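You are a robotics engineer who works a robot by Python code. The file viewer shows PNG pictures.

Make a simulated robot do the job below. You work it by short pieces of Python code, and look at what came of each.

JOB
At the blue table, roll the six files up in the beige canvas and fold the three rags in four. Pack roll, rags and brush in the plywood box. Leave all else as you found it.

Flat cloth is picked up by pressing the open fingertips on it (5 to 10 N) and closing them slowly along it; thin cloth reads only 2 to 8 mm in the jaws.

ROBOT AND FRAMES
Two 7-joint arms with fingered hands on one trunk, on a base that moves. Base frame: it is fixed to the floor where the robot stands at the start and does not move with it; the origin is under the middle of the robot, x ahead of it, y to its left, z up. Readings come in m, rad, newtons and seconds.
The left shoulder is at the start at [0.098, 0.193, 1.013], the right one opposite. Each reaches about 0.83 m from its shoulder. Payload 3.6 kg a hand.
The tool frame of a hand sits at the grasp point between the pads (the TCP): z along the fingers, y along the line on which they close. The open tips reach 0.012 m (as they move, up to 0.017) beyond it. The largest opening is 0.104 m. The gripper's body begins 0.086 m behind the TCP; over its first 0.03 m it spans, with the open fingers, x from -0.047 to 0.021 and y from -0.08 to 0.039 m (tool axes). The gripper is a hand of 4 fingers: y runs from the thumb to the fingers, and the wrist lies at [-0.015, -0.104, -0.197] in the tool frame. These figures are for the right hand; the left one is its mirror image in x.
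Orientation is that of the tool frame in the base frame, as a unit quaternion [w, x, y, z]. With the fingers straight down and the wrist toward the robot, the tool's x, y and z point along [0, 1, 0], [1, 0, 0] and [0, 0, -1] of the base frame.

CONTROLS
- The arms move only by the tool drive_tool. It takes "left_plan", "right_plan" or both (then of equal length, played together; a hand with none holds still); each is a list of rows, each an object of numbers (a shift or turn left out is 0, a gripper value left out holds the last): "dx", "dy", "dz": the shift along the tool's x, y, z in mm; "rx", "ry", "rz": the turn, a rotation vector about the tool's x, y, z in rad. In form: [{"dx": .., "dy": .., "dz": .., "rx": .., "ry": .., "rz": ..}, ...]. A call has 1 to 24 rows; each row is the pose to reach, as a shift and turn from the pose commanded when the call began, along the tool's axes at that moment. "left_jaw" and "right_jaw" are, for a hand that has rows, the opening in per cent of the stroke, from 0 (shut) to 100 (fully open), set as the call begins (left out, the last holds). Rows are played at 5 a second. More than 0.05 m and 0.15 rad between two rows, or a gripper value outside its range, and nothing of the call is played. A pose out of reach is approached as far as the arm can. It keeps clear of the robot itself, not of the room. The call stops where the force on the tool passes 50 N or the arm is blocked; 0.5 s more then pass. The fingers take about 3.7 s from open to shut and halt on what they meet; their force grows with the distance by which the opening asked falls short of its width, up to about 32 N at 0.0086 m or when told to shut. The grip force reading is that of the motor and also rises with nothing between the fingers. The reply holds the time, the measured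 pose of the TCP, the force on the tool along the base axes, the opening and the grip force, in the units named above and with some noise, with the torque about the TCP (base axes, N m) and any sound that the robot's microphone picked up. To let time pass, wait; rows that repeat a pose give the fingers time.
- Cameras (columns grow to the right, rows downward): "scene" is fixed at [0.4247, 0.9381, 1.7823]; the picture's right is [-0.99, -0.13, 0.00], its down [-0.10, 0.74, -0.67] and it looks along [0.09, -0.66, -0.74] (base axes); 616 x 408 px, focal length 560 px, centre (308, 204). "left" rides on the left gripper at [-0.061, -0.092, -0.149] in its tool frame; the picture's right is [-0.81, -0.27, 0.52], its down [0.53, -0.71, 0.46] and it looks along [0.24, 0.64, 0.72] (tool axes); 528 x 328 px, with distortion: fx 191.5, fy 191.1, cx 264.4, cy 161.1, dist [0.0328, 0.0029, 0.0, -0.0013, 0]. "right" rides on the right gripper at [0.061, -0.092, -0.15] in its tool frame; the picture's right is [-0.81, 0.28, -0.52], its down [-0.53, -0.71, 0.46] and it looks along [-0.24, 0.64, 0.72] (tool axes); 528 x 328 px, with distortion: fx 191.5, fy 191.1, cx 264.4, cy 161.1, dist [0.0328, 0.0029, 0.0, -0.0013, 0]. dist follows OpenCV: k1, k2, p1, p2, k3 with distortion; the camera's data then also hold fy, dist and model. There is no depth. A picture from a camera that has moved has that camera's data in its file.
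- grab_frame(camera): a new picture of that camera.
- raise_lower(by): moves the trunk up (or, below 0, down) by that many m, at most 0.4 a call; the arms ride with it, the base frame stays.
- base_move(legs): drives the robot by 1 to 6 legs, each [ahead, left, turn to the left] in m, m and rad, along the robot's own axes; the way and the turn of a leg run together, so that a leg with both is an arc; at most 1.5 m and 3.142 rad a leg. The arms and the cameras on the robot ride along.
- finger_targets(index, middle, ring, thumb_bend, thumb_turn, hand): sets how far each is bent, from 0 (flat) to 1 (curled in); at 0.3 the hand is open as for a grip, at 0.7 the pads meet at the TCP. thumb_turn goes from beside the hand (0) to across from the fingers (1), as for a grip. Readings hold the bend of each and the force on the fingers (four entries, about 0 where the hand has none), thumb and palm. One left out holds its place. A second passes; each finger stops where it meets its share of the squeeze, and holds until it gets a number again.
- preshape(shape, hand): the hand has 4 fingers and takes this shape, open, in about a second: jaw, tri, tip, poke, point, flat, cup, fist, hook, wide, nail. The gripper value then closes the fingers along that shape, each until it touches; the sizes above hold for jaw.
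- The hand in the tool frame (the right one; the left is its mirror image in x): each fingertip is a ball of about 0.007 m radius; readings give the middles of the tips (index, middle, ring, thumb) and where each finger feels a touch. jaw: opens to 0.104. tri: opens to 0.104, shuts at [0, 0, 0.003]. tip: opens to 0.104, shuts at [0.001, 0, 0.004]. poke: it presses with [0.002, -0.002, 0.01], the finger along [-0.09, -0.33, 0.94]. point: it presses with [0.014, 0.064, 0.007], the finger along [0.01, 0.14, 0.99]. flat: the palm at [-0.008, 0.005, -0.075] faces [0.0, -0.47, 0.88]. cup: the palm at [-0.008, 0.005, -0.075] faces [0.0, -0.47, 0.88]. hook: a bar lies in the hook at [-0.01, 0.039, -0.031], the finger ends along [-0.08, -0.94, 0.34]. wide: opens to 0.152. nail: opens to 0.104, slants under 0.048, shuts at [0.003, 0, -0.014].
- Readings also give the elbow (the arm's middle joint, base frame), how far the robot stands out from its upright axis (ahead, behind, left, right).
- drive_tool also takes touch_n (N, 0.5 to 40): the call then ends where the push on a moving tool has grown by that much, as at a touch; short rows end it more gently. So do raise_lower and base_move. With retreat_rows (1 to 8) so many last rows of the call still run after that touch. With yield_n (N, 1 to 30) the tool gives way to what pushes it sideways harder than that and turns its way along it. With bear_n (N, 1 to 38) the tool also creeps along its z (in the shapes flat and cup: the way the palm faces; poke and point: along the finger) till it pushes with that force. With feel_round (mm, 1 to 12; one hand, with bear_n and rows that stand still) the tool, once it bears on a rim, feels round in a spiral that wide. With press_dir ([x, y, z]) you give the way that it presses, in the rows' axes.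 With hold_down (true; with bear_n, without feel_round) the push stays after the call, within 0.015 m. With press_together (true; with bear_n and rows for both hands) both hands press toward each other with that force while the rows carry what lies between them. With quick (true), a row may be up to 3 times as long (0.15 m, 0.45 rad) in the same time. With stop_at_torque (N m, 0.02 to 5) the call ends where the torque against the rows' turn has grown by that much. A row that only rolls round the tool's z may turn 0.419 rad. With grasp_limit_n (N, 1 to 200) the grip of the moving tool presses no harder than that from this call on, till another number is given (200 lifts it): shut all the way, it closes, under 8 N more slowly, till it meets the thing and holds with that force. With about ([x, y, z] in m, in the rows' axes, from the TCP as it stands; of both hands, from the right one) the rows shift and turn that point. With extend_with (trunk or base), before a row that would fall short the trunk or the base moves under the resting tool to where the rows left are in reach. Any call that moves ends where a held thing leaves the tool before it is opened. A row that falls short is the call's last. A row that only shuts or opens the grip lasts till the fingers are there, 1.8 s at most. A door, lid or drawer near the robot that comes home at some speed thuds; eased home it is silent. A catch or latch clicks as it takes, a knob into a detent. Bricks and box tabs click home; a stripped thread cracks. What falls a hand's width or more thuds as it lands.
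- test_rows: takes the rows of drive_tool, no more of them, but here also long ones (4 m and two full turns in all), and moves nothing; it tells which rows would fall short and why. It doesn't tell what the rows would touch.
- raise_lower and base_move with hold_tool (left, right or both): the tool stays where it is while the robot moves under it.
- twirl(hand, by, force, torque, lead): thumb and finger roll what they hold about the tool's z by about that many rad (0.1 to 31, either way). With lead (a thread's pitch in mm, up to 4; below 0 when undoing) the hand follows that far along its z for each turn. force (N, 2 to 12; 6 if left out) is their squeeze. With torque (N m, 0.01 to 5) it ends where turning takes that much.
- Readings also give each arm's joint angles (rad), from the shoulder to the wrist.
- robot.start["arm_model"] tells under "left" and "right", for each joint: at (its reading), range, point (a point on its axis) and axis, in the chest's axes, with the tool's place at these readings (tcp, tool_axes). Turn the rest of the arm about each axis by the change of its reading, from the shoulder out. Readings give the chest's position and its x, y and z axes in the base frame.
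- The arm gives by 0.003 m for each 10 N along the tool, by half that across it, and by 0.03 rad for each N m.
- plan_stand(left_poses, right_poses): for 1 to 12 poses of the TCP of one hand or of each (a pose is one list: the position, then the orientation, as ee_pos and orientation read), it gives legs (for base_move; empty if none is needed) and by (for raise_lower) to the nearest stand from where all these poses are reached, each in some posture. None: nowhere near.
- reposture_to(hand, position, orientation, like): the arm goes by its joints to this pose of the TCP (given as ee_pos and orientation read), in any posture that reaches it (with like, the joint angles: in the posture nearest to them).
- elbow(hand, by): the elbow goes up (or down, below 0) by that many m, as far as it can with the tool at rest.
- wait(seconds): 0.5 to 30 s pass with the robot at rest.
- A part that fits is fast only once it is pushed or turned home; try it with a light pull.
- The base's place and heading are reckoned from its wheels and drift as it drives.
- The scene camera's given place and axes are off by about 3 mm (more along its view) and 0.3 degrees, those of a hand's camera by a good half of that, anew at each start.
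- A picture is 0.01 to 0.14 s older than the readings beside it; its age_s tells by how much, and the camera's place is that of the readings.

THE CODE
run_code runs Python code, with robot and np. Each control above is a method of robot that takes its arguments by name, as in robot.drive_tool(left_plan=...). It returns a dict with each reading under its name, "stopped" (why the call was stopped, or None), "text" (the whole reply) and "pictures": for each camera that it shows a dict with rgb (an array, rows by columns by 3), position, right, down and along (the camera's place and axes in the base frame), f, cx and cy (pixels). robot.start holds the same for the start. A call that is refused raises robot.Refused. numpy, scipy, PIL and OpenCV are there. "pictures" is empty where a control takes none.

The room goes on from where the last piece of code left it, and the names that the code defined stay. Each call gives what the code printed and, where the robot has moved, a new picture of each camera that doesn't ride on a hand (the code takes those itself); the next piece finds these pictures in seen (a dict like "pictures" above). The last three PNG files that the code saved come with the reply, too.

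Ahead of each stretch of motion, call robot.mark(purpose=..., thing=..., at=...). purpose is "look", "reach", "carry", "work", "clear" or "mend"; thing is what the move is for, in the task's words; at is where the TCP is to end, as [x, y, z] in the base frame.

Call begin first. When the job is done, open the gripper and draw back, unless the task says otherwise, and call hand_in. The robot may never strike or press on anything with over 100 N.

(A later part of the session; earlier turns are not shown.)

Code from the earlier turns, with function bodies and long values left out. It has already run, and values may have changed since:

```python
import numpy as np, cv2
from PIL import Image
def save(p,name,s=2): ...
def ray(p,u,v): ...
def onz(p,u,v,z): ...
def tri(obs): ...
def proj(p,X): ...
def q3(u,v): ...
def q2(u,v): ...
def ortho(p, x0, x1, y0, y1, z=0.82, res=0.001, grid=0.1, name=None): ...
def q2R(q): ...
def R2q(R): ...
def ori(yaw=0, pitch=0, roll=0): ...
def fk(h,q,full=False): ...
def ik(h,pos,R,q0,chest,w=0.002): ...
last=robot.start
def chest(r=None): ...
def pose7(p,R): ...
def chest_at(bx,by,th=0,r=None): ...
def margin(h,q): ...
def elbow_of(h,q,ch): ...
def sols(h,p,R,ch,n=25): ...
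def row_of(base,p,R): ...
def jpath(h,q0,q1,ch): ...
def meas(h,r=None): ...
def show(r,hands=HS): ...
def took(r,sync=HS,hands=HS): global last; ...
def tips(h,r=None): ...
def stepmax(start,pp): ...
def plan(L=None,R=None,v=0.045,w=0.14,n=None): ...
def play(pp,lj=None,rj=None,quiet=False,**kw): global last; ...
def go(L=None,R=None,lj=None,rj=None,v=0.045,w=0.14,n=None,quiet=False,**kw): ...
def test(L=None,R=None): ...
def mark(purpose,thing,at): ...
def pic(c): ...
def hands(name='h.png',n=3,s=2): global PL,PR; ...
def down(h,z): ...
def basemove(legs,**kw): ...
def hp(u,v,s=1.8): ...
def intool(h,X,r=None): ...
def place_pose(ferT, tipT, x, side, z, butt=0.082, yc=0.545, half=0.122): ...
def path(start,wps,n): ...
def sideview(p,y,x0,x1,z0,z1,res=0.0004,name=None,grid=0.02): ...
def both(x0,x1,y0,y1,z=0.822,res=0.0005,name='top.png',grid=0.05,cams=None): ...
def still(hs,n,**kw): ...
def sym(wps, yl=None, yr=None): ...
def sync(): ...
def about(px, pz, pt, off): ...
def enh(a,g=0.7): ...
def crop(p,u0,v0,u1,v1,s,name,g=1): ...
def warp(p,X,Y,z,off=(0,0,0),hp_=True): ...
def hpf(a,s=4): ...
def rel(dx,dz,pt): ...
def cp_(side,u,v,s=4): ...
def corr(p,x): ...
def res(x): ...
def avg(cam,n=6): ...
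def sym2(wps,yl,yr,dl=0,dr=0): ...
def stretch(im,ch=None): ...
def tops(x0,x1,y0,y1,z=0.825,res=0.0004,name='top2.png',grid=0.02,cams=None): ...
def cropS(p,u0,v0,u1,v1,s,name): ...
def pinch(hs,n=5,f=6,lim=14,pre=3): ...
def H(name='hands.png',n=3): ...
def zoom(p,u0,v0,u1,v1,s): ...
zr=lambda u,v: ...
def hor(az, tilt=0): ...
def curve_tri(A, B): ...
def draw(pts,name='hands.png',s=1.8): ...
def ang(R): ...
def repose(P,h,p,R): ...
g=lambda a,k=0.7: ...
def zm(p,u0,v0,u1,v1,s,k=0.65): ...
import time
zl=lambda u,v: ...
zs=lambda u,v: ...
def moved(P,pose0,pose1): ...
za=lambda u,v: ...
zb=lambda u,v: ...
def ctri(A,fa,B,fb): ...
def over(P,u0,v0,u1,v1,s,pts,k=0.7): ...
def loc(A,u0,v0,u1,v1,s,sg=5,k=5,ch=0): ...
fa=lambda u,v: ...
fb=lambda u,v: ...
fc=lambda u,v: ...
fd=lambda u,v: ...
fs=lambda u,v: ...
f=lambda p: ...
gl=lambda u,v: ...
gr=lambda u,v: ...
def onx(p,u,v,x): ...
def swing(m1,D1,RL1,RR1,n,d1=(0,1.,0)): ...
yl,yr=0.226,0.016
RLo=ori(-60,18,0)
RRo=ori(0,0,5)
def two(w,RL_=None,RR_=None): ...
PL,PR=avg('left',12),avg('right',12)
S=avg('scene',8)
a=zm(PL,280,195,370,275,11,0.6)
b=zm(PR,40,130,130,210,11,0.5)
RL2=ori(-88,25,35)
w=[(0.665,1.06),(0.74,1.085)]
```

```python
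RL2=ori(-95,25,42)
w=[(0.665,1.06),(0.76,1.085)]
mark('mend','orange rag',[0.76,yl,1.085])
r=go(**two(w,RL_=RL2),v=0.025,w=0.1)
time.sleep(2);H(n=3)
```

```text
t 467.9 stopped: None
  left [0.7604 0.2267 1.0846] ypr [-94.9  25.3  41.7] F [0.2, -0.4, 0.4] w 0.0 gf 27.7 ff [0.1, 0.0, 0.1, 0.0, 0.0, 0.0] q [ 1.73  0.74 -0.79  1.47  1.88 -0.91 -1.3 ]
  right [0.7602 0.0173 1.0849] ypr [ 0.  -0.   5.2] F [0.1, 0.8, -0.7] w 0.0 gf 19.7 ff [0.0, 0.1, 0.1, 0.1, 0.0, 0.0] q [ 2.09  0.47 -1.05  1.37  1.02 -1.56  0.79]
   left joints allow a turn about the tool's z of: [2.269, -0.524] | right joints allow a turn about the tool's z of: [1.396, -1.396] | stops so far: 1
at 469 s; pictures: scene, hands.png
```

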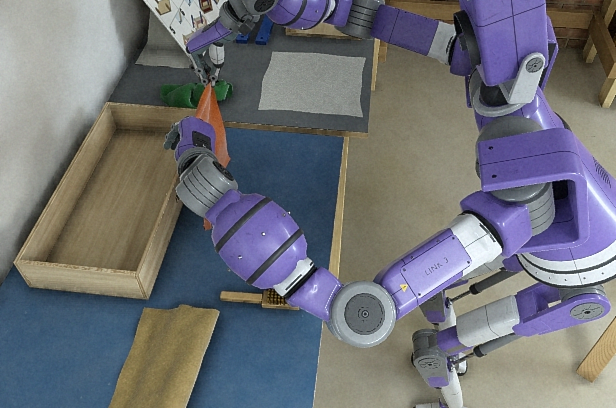

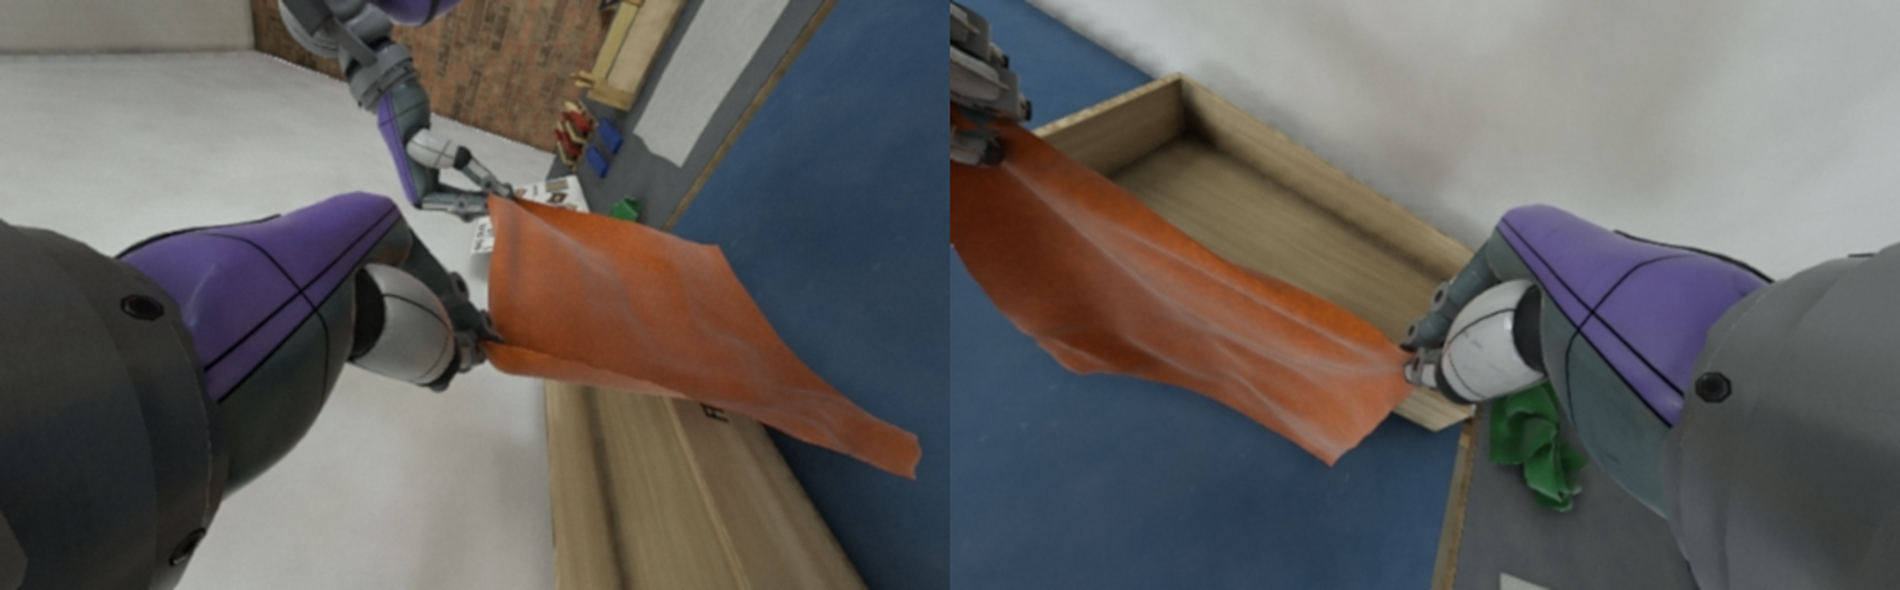

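```python
w=[(0.762,1.058),(0.74,1.04),(0.66,1.014),(0.635,1.0)]
mark('work','orange rag',[0.635,yl,1.0])
r=go(**two(w,RL_=RL2),v=0.016)
H(n=4)
```

```text
t 472.3 stopped: None
  left [0.6355 0.227  0.9996] ypr [-94.7  25.2  41.8] F [0.5, -0.4, 0.0] w 0.0 gf 28.3 ff [0.0, 0.0, 0.1, 0.0, 0.0, 0.1] q [ 1.36  1.1  -0.8   2.05  1.82 -0.57 -1.18]
  right [0.6354 0.0164 1.    ] ypr [ 0.  -0.   5.2] F [0.2, 1.3, -0.4] w 0.0 gf 20.0 ff [0.0, 0.1, 0.0, 0.0, 0.0, 0.1] q [ 1.88  0.74 -1.09  2.05  0.98 -1.63  1.17]
   left joints allow a turn about the tool's z of: [4.014, -0.175] | right joints allow a turn about the tool's z of: [2.443, -3.665] | stops so far: 1
at 472 s; pictures: scene, hands.png
```

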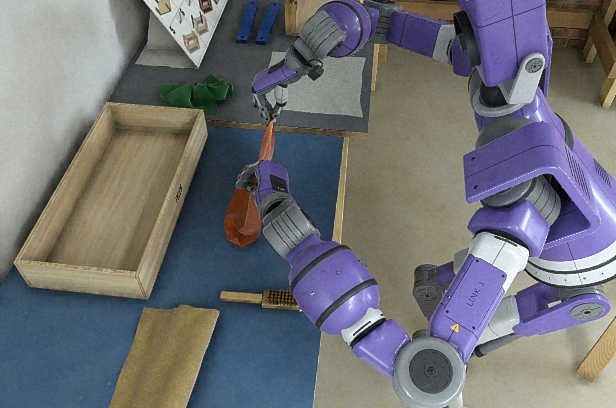

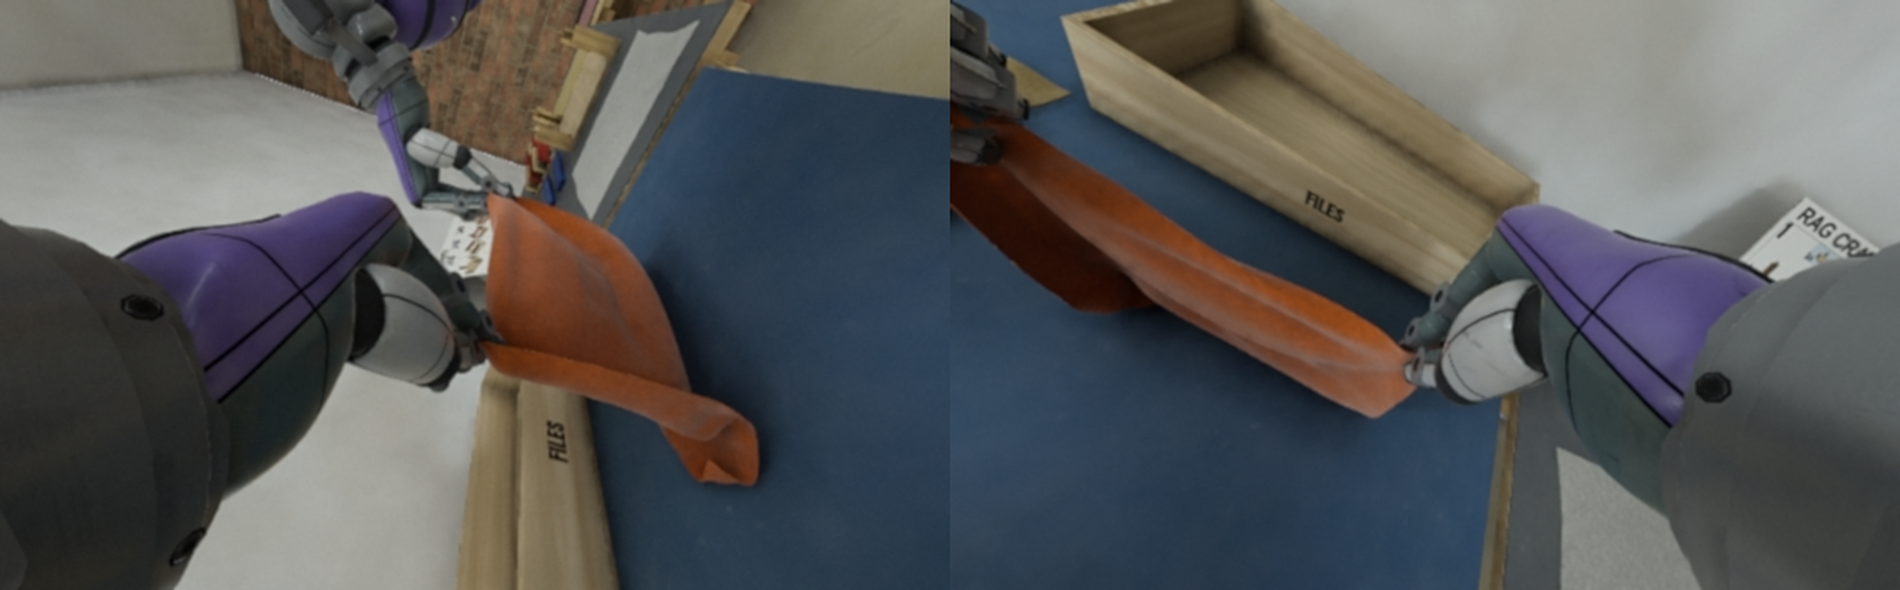

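```python
PL,PR=avg('left',10),avg('right',10);S=avg('scene',8)
Image.fromarray(zm(PL,260,95,440,285,6,0.6)).save('z.png')
Image.fromarray(zm(S,210,150,290,260,10,0.8)).save('zs.png')
Sx=dict(S);Sx['position']=np.array(S['position'])+[0.0075,0.002,0]
ortho(Sx,0.56,0.78,-0.04,0.30,z=0.823,res=0.0005,grid=0.02,name='tops.png')
```

```text
at 472 s; pictures: z.png, zs.png, tops.png
```

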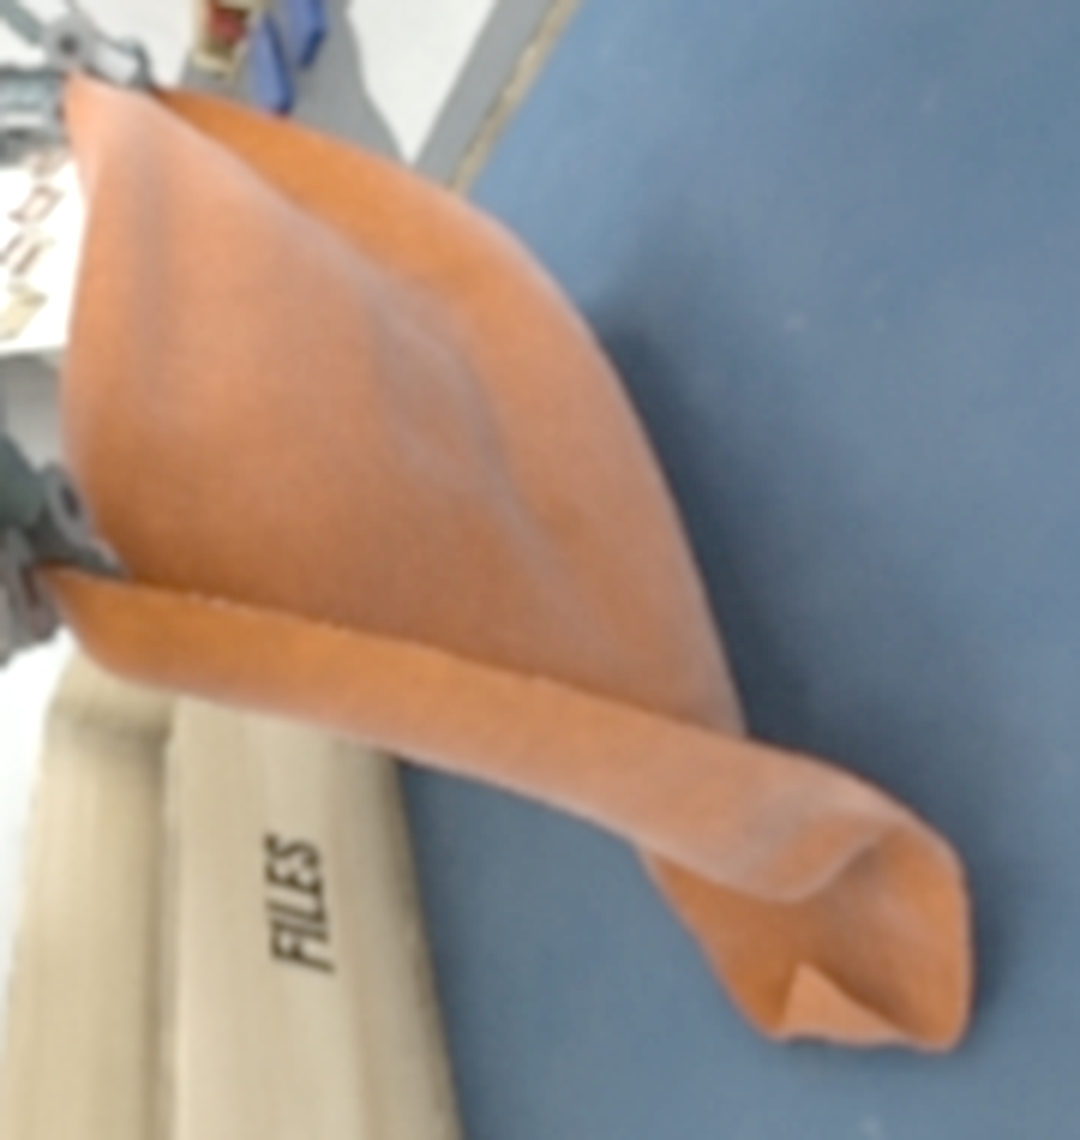

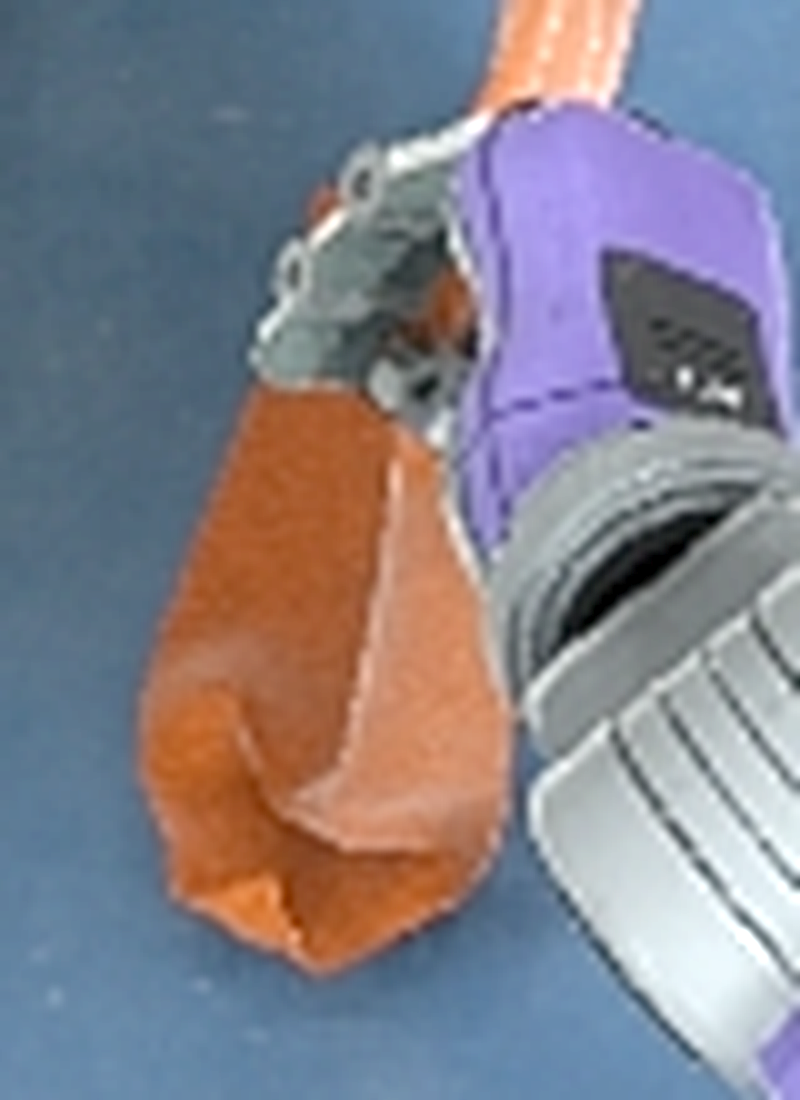

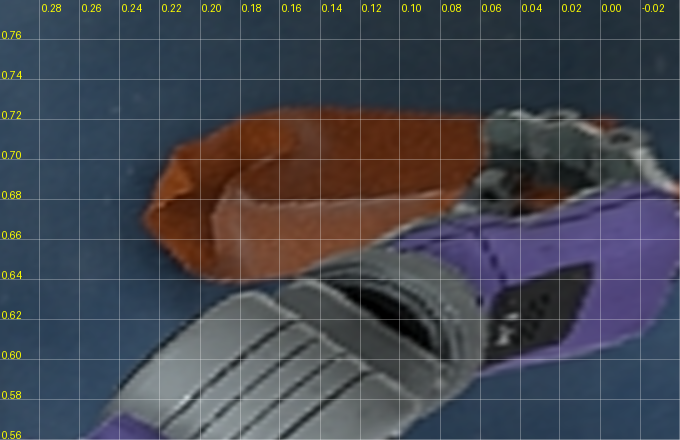

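```python
def camclear(h,p,R_,q,ch):
    el=elbow_of(h,q,ch);sx=-1 if h=='left' else 1
    wr=np.array(p)+R_@np.array([-0.015*sx,-0.104,-0.197]);cam=np.array(p)+R_@np.array([0.061*sx,-0.092,-0.149])
    d=wr-el;t=np.clip((cam-el)@d/(d@d),0,1);return round(float(np.linalg.norm(el+t*d-cam)),3),round(float(t*np.linalg.norm(d)-np.linalg.norm(d)),3)
q0=np.array(last['left_joint angles'])
print('ref',camclear('left',(0.7645,0.5549,1.2347),ori(-97.3,20.1,-14.8),np.array([2.31,0.13,-0.75,0.61,2.05,-1.88,-0.73]),chest_at(0.2318,0.559)))
for o in [(-95,25,42),(-120,25,42),(-135,25,45),(-135,10,45),(-150,15,50)]:
    for p in [(0.635,yl,1.0),(0.575,yl,0.95)]:
        q,e=ik('left',p,ori(*o),q0,chest(last));print(o,p,q.round(2),round(e,4),margin('left',q).min().round(2),camclear('left',p,ori(*o),q,chest(last)))
```

```text
ref (0.041, -0.081)
(-95, 25, 42) (0.635, 0.226, 1.0) [ 1.37  1.1  -0.8   2.06  1.82 -0.57 -1.18] 0.0 0.46 (0.09, -0.007)
(-95, 25, 42) (0.575, 0.226, 0.95) [ 1.17  1.26 -0.84  2.25  1.79 -0.35 -1.24] 0.0 0.27 (0.091, 0.0)
(-120, 25, 42) (0.635, 0.226, 1.0) [ 1.4   0.88 -0.67  1.67  2.22 -1.15 -1.72] 0.0 0.64 (0.076, -0.049)
(-120, 25, 42) (0.575, 0.226, 0.95) [ 1.15  1.02 -0.62  1.9   2.25 -1.   -1.81] 0.0 0.61 (0.083, -0.036)
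(-135, 25, 45) (0.635, 0.226, 1.0) [ 1.48  0.75 -0.67  1.43  2.29 -1.45 -1.92] 0.0001 0.56 (0.069, -0.059)
(-135, 25, 45) (0.575, 0.226, 0.95) [ 1.24  0.89 -0.64  1.69  2.32 -1.31 -1.98] 0.0 0.55 (0.077, -0.049)
(-135, 10, 45) (0.635, 0.226, 1.0) [ 1.56  0.81 -0.76  1.57  2.15 -1.38 -1.93] 0.0001 0.62 (0.073, -0.054)
(-135, 10, 45) (0.575, 0.226, 0.95) [ 1.34  0.97 -0.74  1.84  2.16 -1.22 -1.96] 0.0 0.67 (0.08, -0.043)
(-150, 15, 50) (0.635, 0.226, 1.0) [ 1.59  0.67 -0.72  1.29  2.25 -1.67 -2.15] 0.0001 0.34 (0.072, -0.055)
(-150, 15, 50) (0.575, 0.226, 0.95) [ 1.36  0.82 -0.7   1.59  2.28 -1.52 -2.18] 0.0001 0.49 (0.078, -0.047)
at 472 s; pictures: none, as the robot has not moved
```

```python
RL3=ori(-145,15,45)
L=[((0.615,yl,0.99),ori(-135,18,45)),((0.575,yl,0.958),RL3)];Rh=[((0.615,yr,0.99),RRo),((0.575,yr,0.958),RRo)]
test(L=L,R=Rh)
mark('work','orange rag',L[-1][0])
r=go(L=L,R=Rh,v=0.016,w=0.1)
H(n=4);S=avg('scene',6)
Sx=dict(S);Sx['position']=np.array(S['position'])+[0.0075,0.002,0]
Image.fromarray(zm(S,210,140,310,260,9,0.8)).save('zs.png')
```

```text
every row is in reach
t 476.6 stopped: None
  left [0.5745 0.2271 0.9577] ypr [-145.    15.    44.7] F [0.2, 0.2, 0.4] w 0.0 gf 28.3 ff [0.0, 0.0, 0.1, 0.0, 0.0, 0.0] q [ 1.4   0.86 -0.74  1.65  2.26 -1.46 -2.06]
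  right [0.5755 0.0159 0.9583] ypr [ 0.  -0.   5.2] F [0.3, 0.5, -0.4] w 0.0 gf 20.2 ff [0.0, 0.0, 0.1, 0.0, 0.1, 0.0] q [ 1.76  0.82 -1.11  2.31  0.9  -1.66  1.33]
   left joints allow a turn about the tool's z of: [1.571, -1.745] | right joints allow a turn about the tool's z of: [1.745, -4.189] | stops so far: 1
at 477 s; pictures: scene, hands.png, zs.png
```

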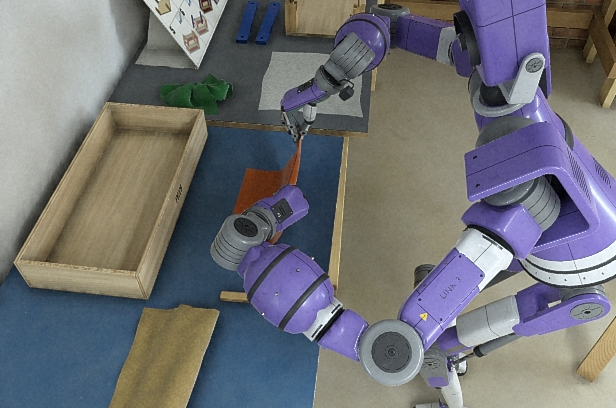

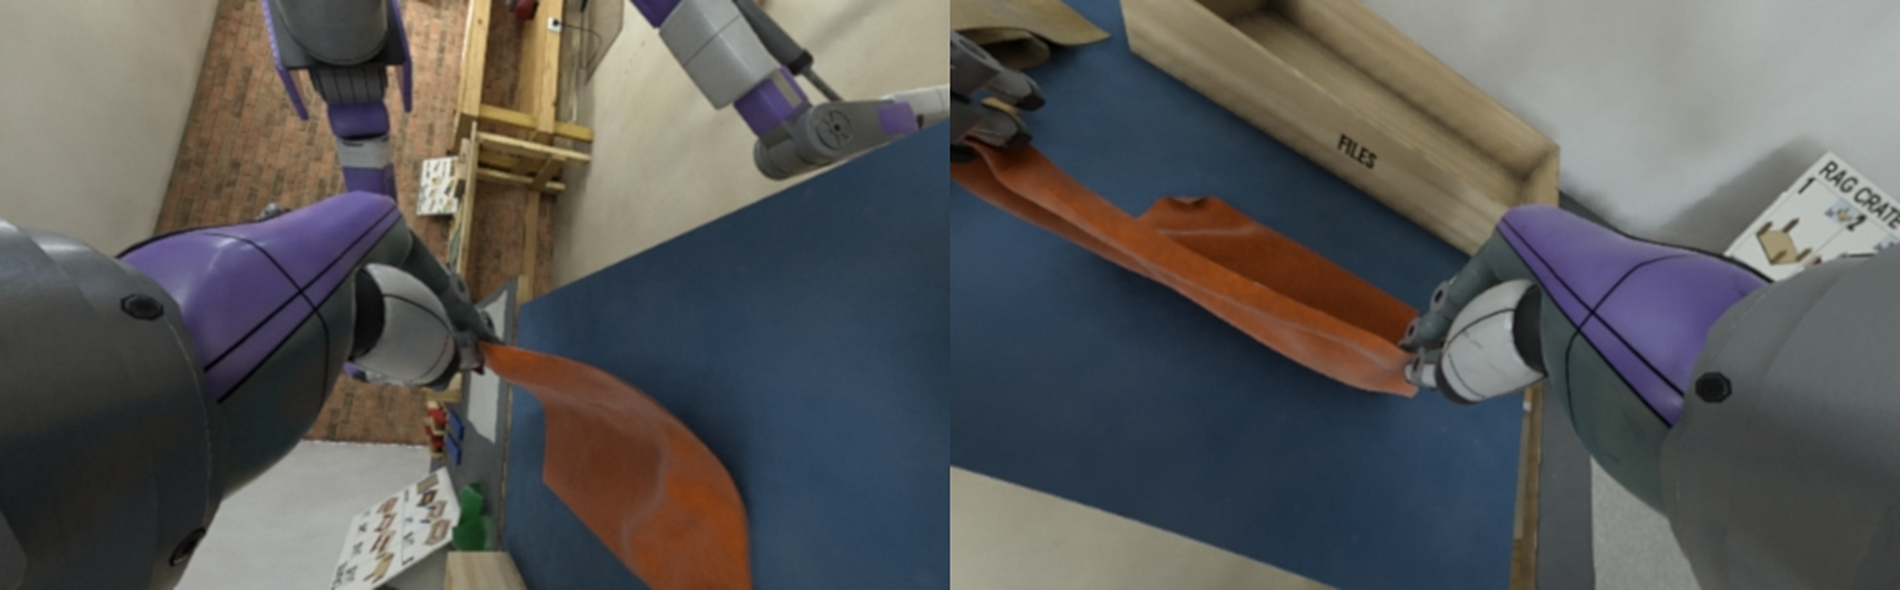

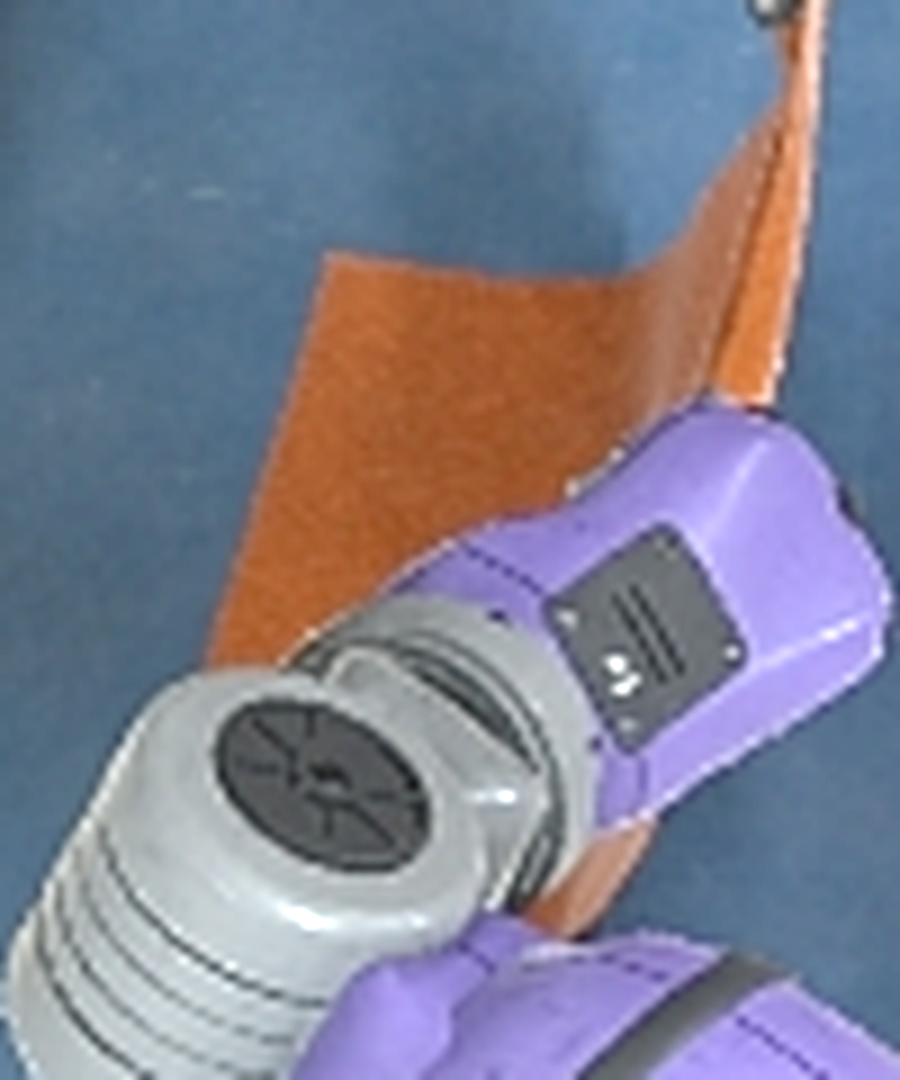

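```python
PR=avg('right',14)
Image.fromarray(zm(PR,90,95,190,165,12,0.6)).save('z.png')
a=stretch(ortho(PR,0.54,0.76,-0.04,0.30,z=0.823,res=0.0005,grid=0.02));b=np.array(ortho(Sx,0.54,0.76,-0.04,0.30,z=0.823,res=0.0005,grid=0.02))
Image.fromarray(np.hstack([a,b])).save('top2.png')
print(onz(*hp(543,483),0.822),onz(*hp(545,405),0.822))
```

```text
[ 0.7111 -0.0068  0.822 ] [ 0.6257 -0.0136  0.822 ]
at 477 s; pictures: z.png, top2.png
```

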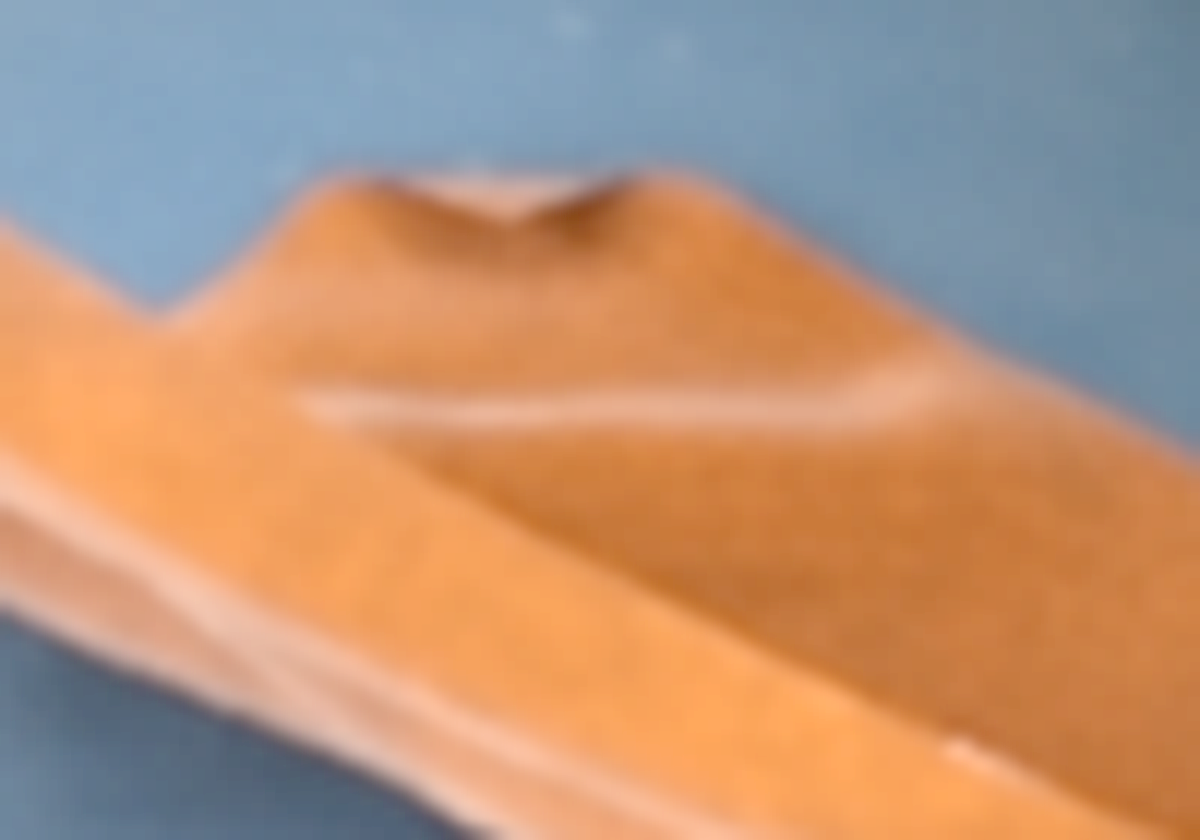

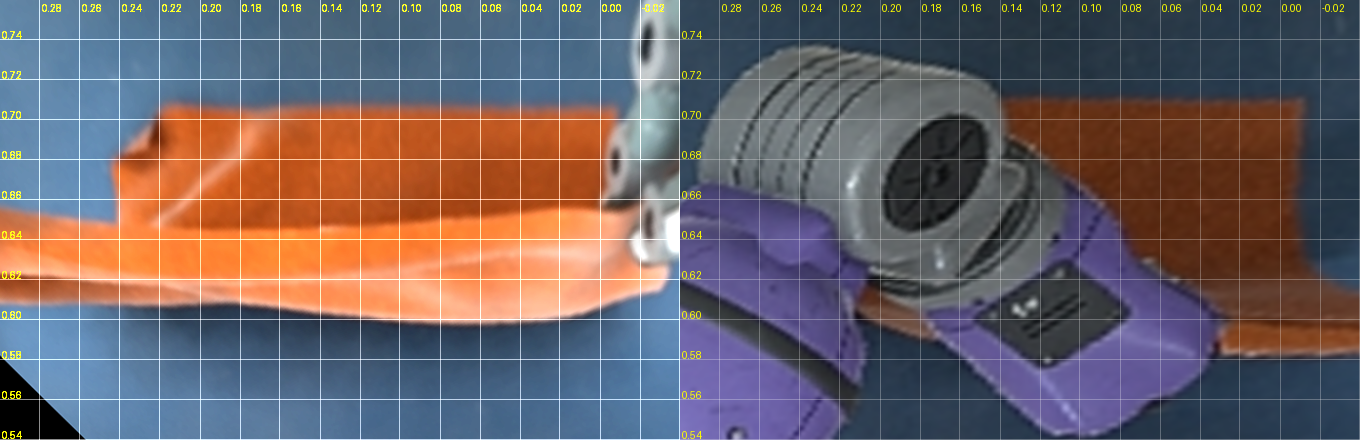

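```python
yl,yr=0.2235,0.013
L=[((0.585,0.226,0.935),ori(-125,15,35)),((0.615,yl,0.905),ori(-95,10,20)),((0.648,yl,0.862),ori(-80,5,8))]
Rh=[((0.585,0.015,0.935),RRo),((0.615,yr,0.905),ori(0,-3,4)),((0.652,yr,0.866),ori(0,-6,2))]
test(L=L,R=Rh)
mark('work','orange rag',[0.69,yl,0.836])
r=go(L=L,R=Rh,v=0.016,w=0.11)
H(n=4);tops(0.54,0.76,-0.04,0.30,0.823,0.0005)
```

```text
every row is in reach
t 480.6 stopped: None
  left [0.648  0.2238 0.8617] ypr [-80.1   5.1   7.9] F [0.2, -2.8, 0.4] w 0.0 gf 28.2 ff [0.0, 0.0, 0.0, 0.0, 0.0, 0.0] q [ 1.54  0.8  -1.04  1.68  1.57 -1.05 -0.76]
  right [0.6524 0.0141 0.866 ] ypr [ 0.1 -5.8  2.1] F [0.5, 3.6, -0.8] w 0.0 gf 20.1 ff [0.1, 0.1, 0.0, 0.0, 0.1, 0.0] q [ 1.68  0.7  -1.23  1.89  0.8  -1.45  1.12]
   left joints allow a turn about the tool's z of: [2.443, -2.094] | right joints allow a turn about the tool's z of: [2.618, -2.618] | stops so far: 1
at 481 s; pictures: scene, hands.png, top2.png
```

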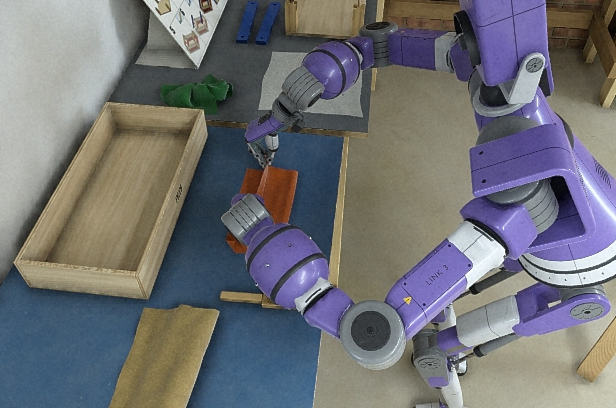

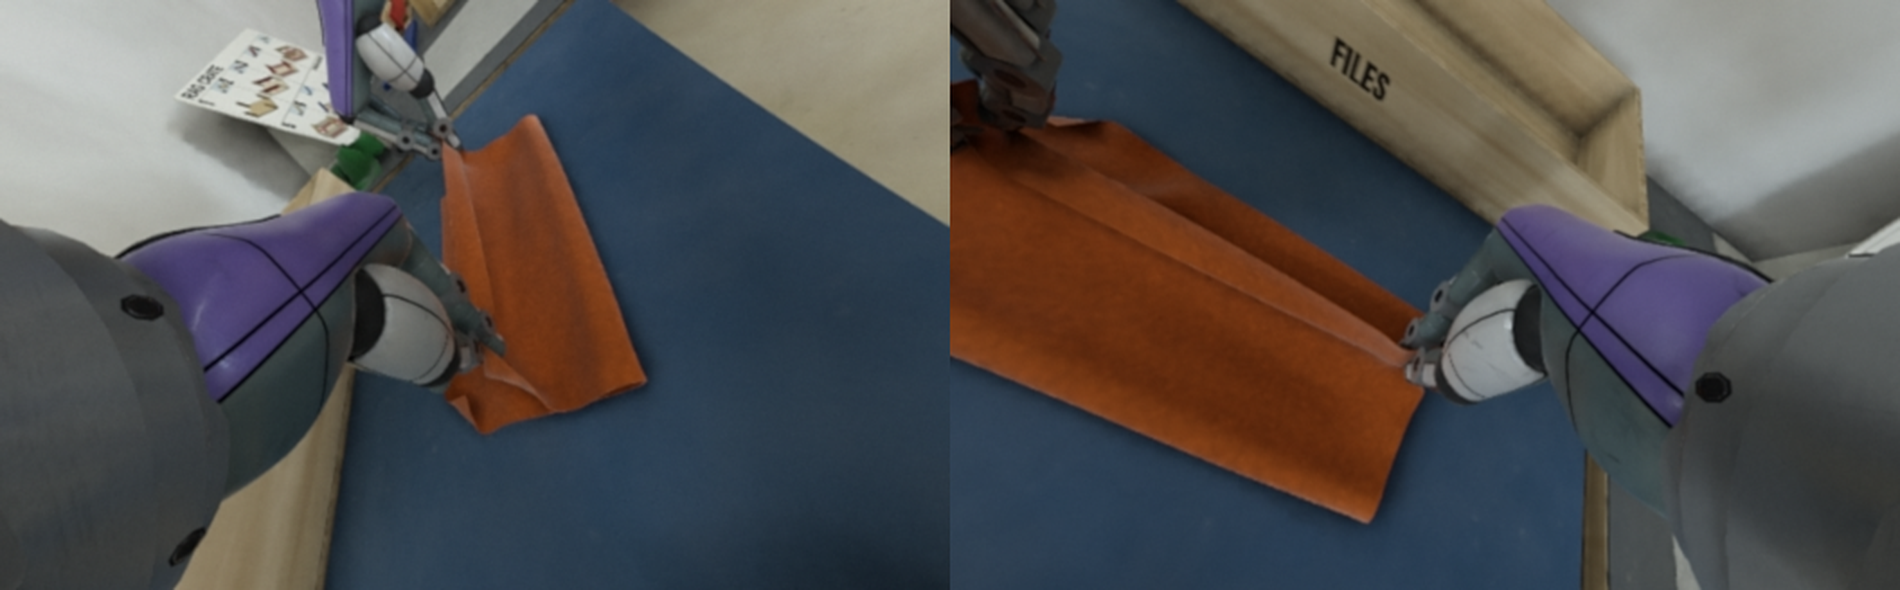

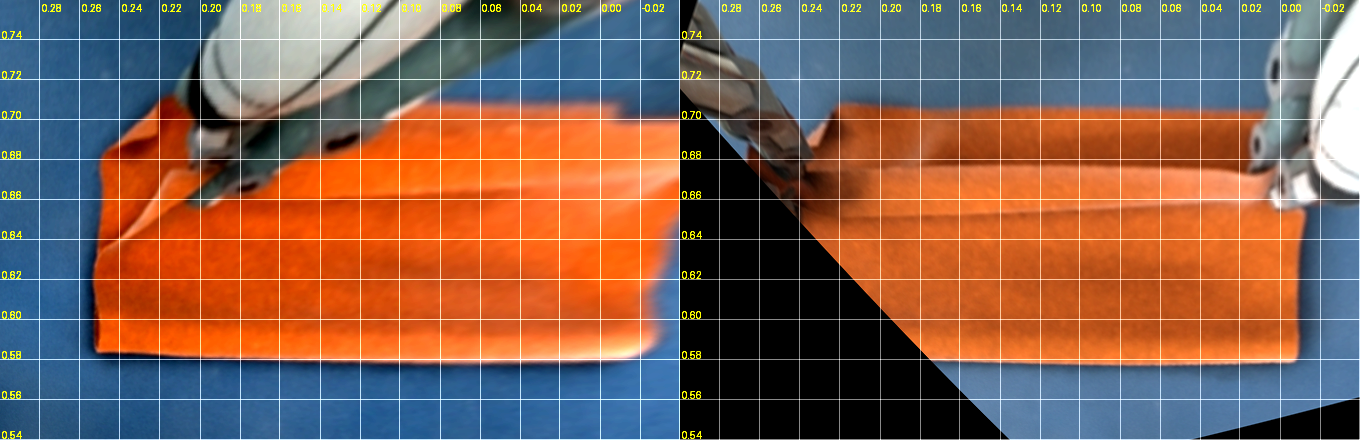

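```python
L=[((0.660,0.2235,0.845),ori(-78,3,6)),((0.670,0.224,0.8375),ori(-78,2,3)),((0.692,0.227,0.8365),ori(-78,2,0))]
Rh=[((0.664,0.015,0.853),ori(0,-6,2)),((0.674,0.016,0.843),ori(0,-5,1)),((0.686,0.018,0.8365),ori(0,-4,0))]
r=go(L=L,R=Rh,v=0.008)
H(n=4);tops(0.54,0.76,-0.04,0.30,0.823,0.0005)
```

```text
t 482.8 stopped: None
  left [0.6917 0.2269 0.8374] ypr [-78.4   2.3   0.3] F [-0.6, -2.0, 2.6] w 0.0 gf 27.7 ff [0.0, 0.0, 0.0, 0.0, 0.0, 0.0] q [ 1.62  0.62 -1.08  1.29  1.66 -1.18 -0.89]
  right [0.6859 0.0191 0.8366] ypr [-0.1 -4.2  0.2] F [0.4, 2.5, -0.4] w 0.0 gf 20.2 ff [0.0, 0.0, 0.0, 0.1, 0.1, 0.1] q [ 1.67  0.62 -1.28  1.73  0.73 -1.36  1.08]
   left joints allow a turn about the tool's z of: [0.873, -3.665] | right joints allow a turn about the tool's z of: [2.094, -2.094] | stops so far: 1
at 483 s; pictures: scene, hands.png, top2.png
```

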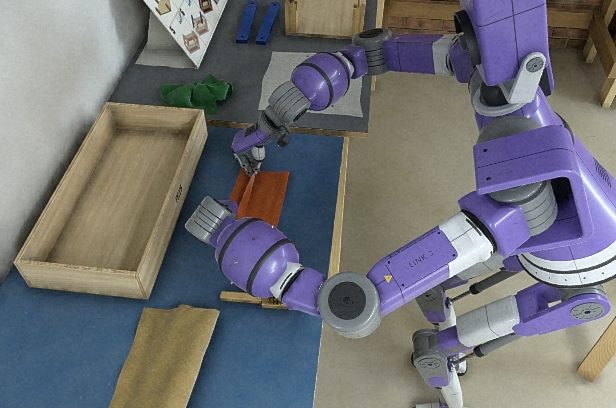

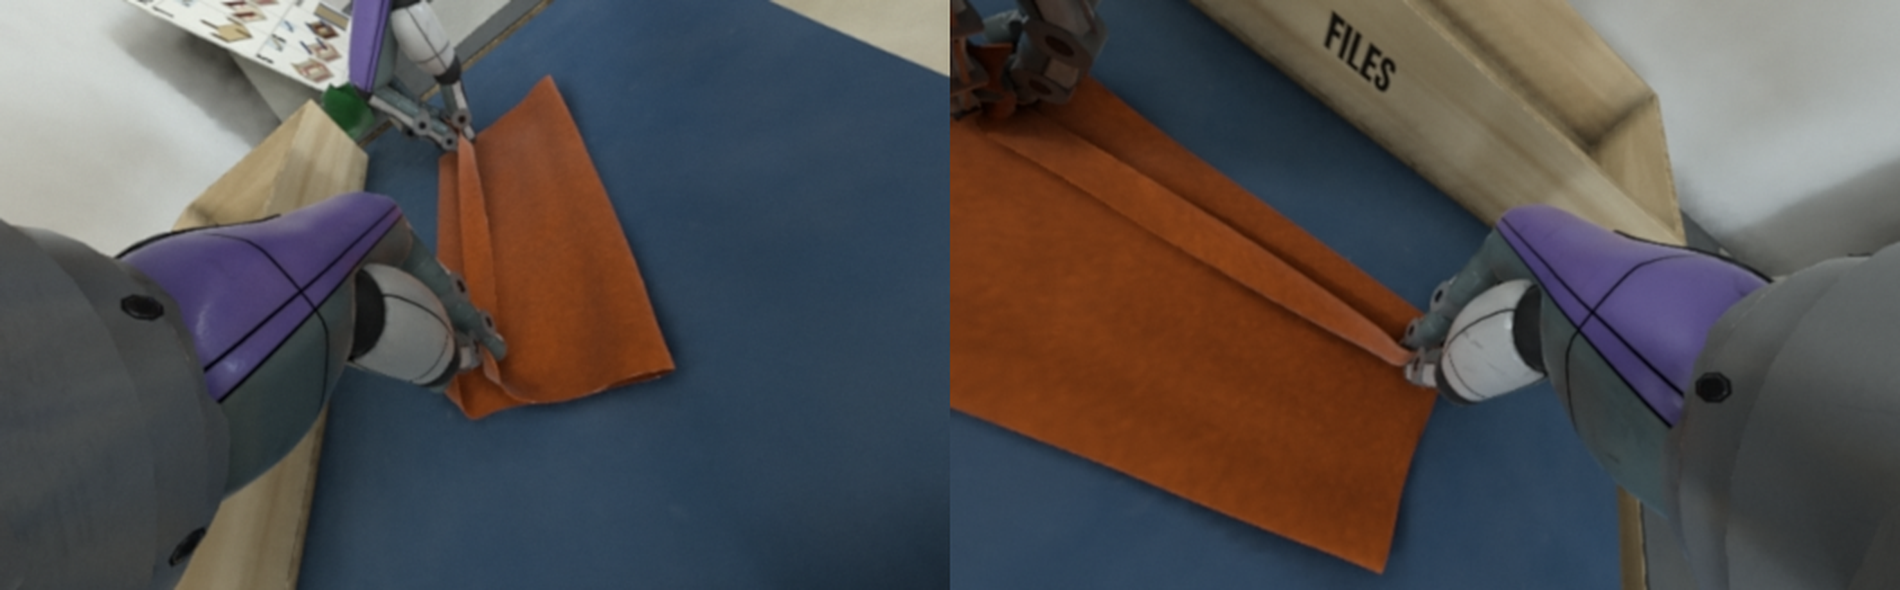

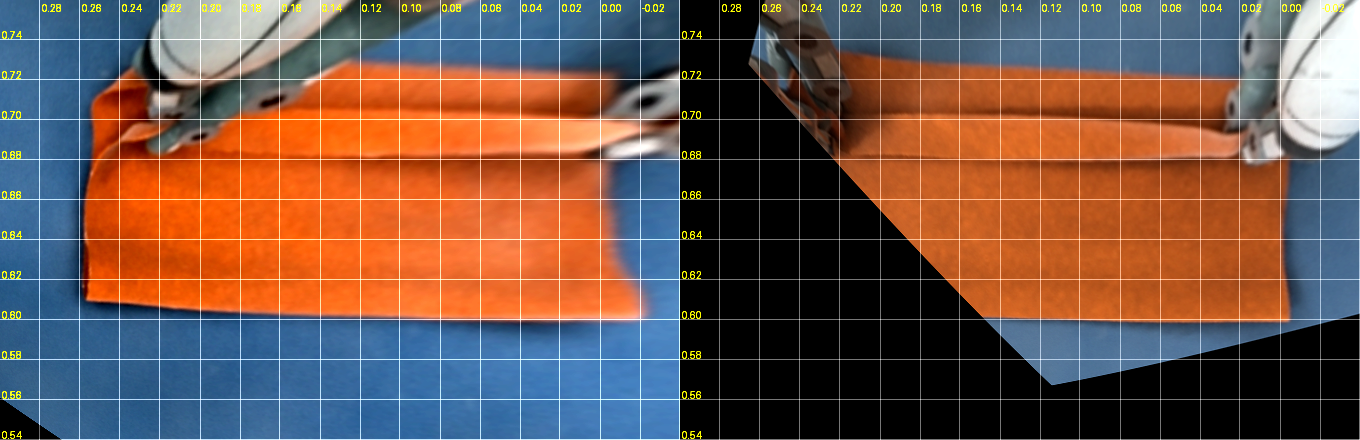

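```python
PL,PR=avg('left',14),avg('right',14);S=avg('scene',10)
Image.fromarray(np.hstack([zm(PL,225,50,305,150,11,0.6),zm(PL,235,150,315,250,11,0.6)])).save('z.png')
Image.fromarray(np.hstack([zm(PR,0,20,90,110,11,0.5),zm(PR,195,150,285,240,11,0.6)])).save('zr.png')
Image.fromarray(zm(S,220,150,300,240,12,0.8)).save('zs.png')
```

```text
at 483 s; pictures: z.png, zr.png, zs.png
```

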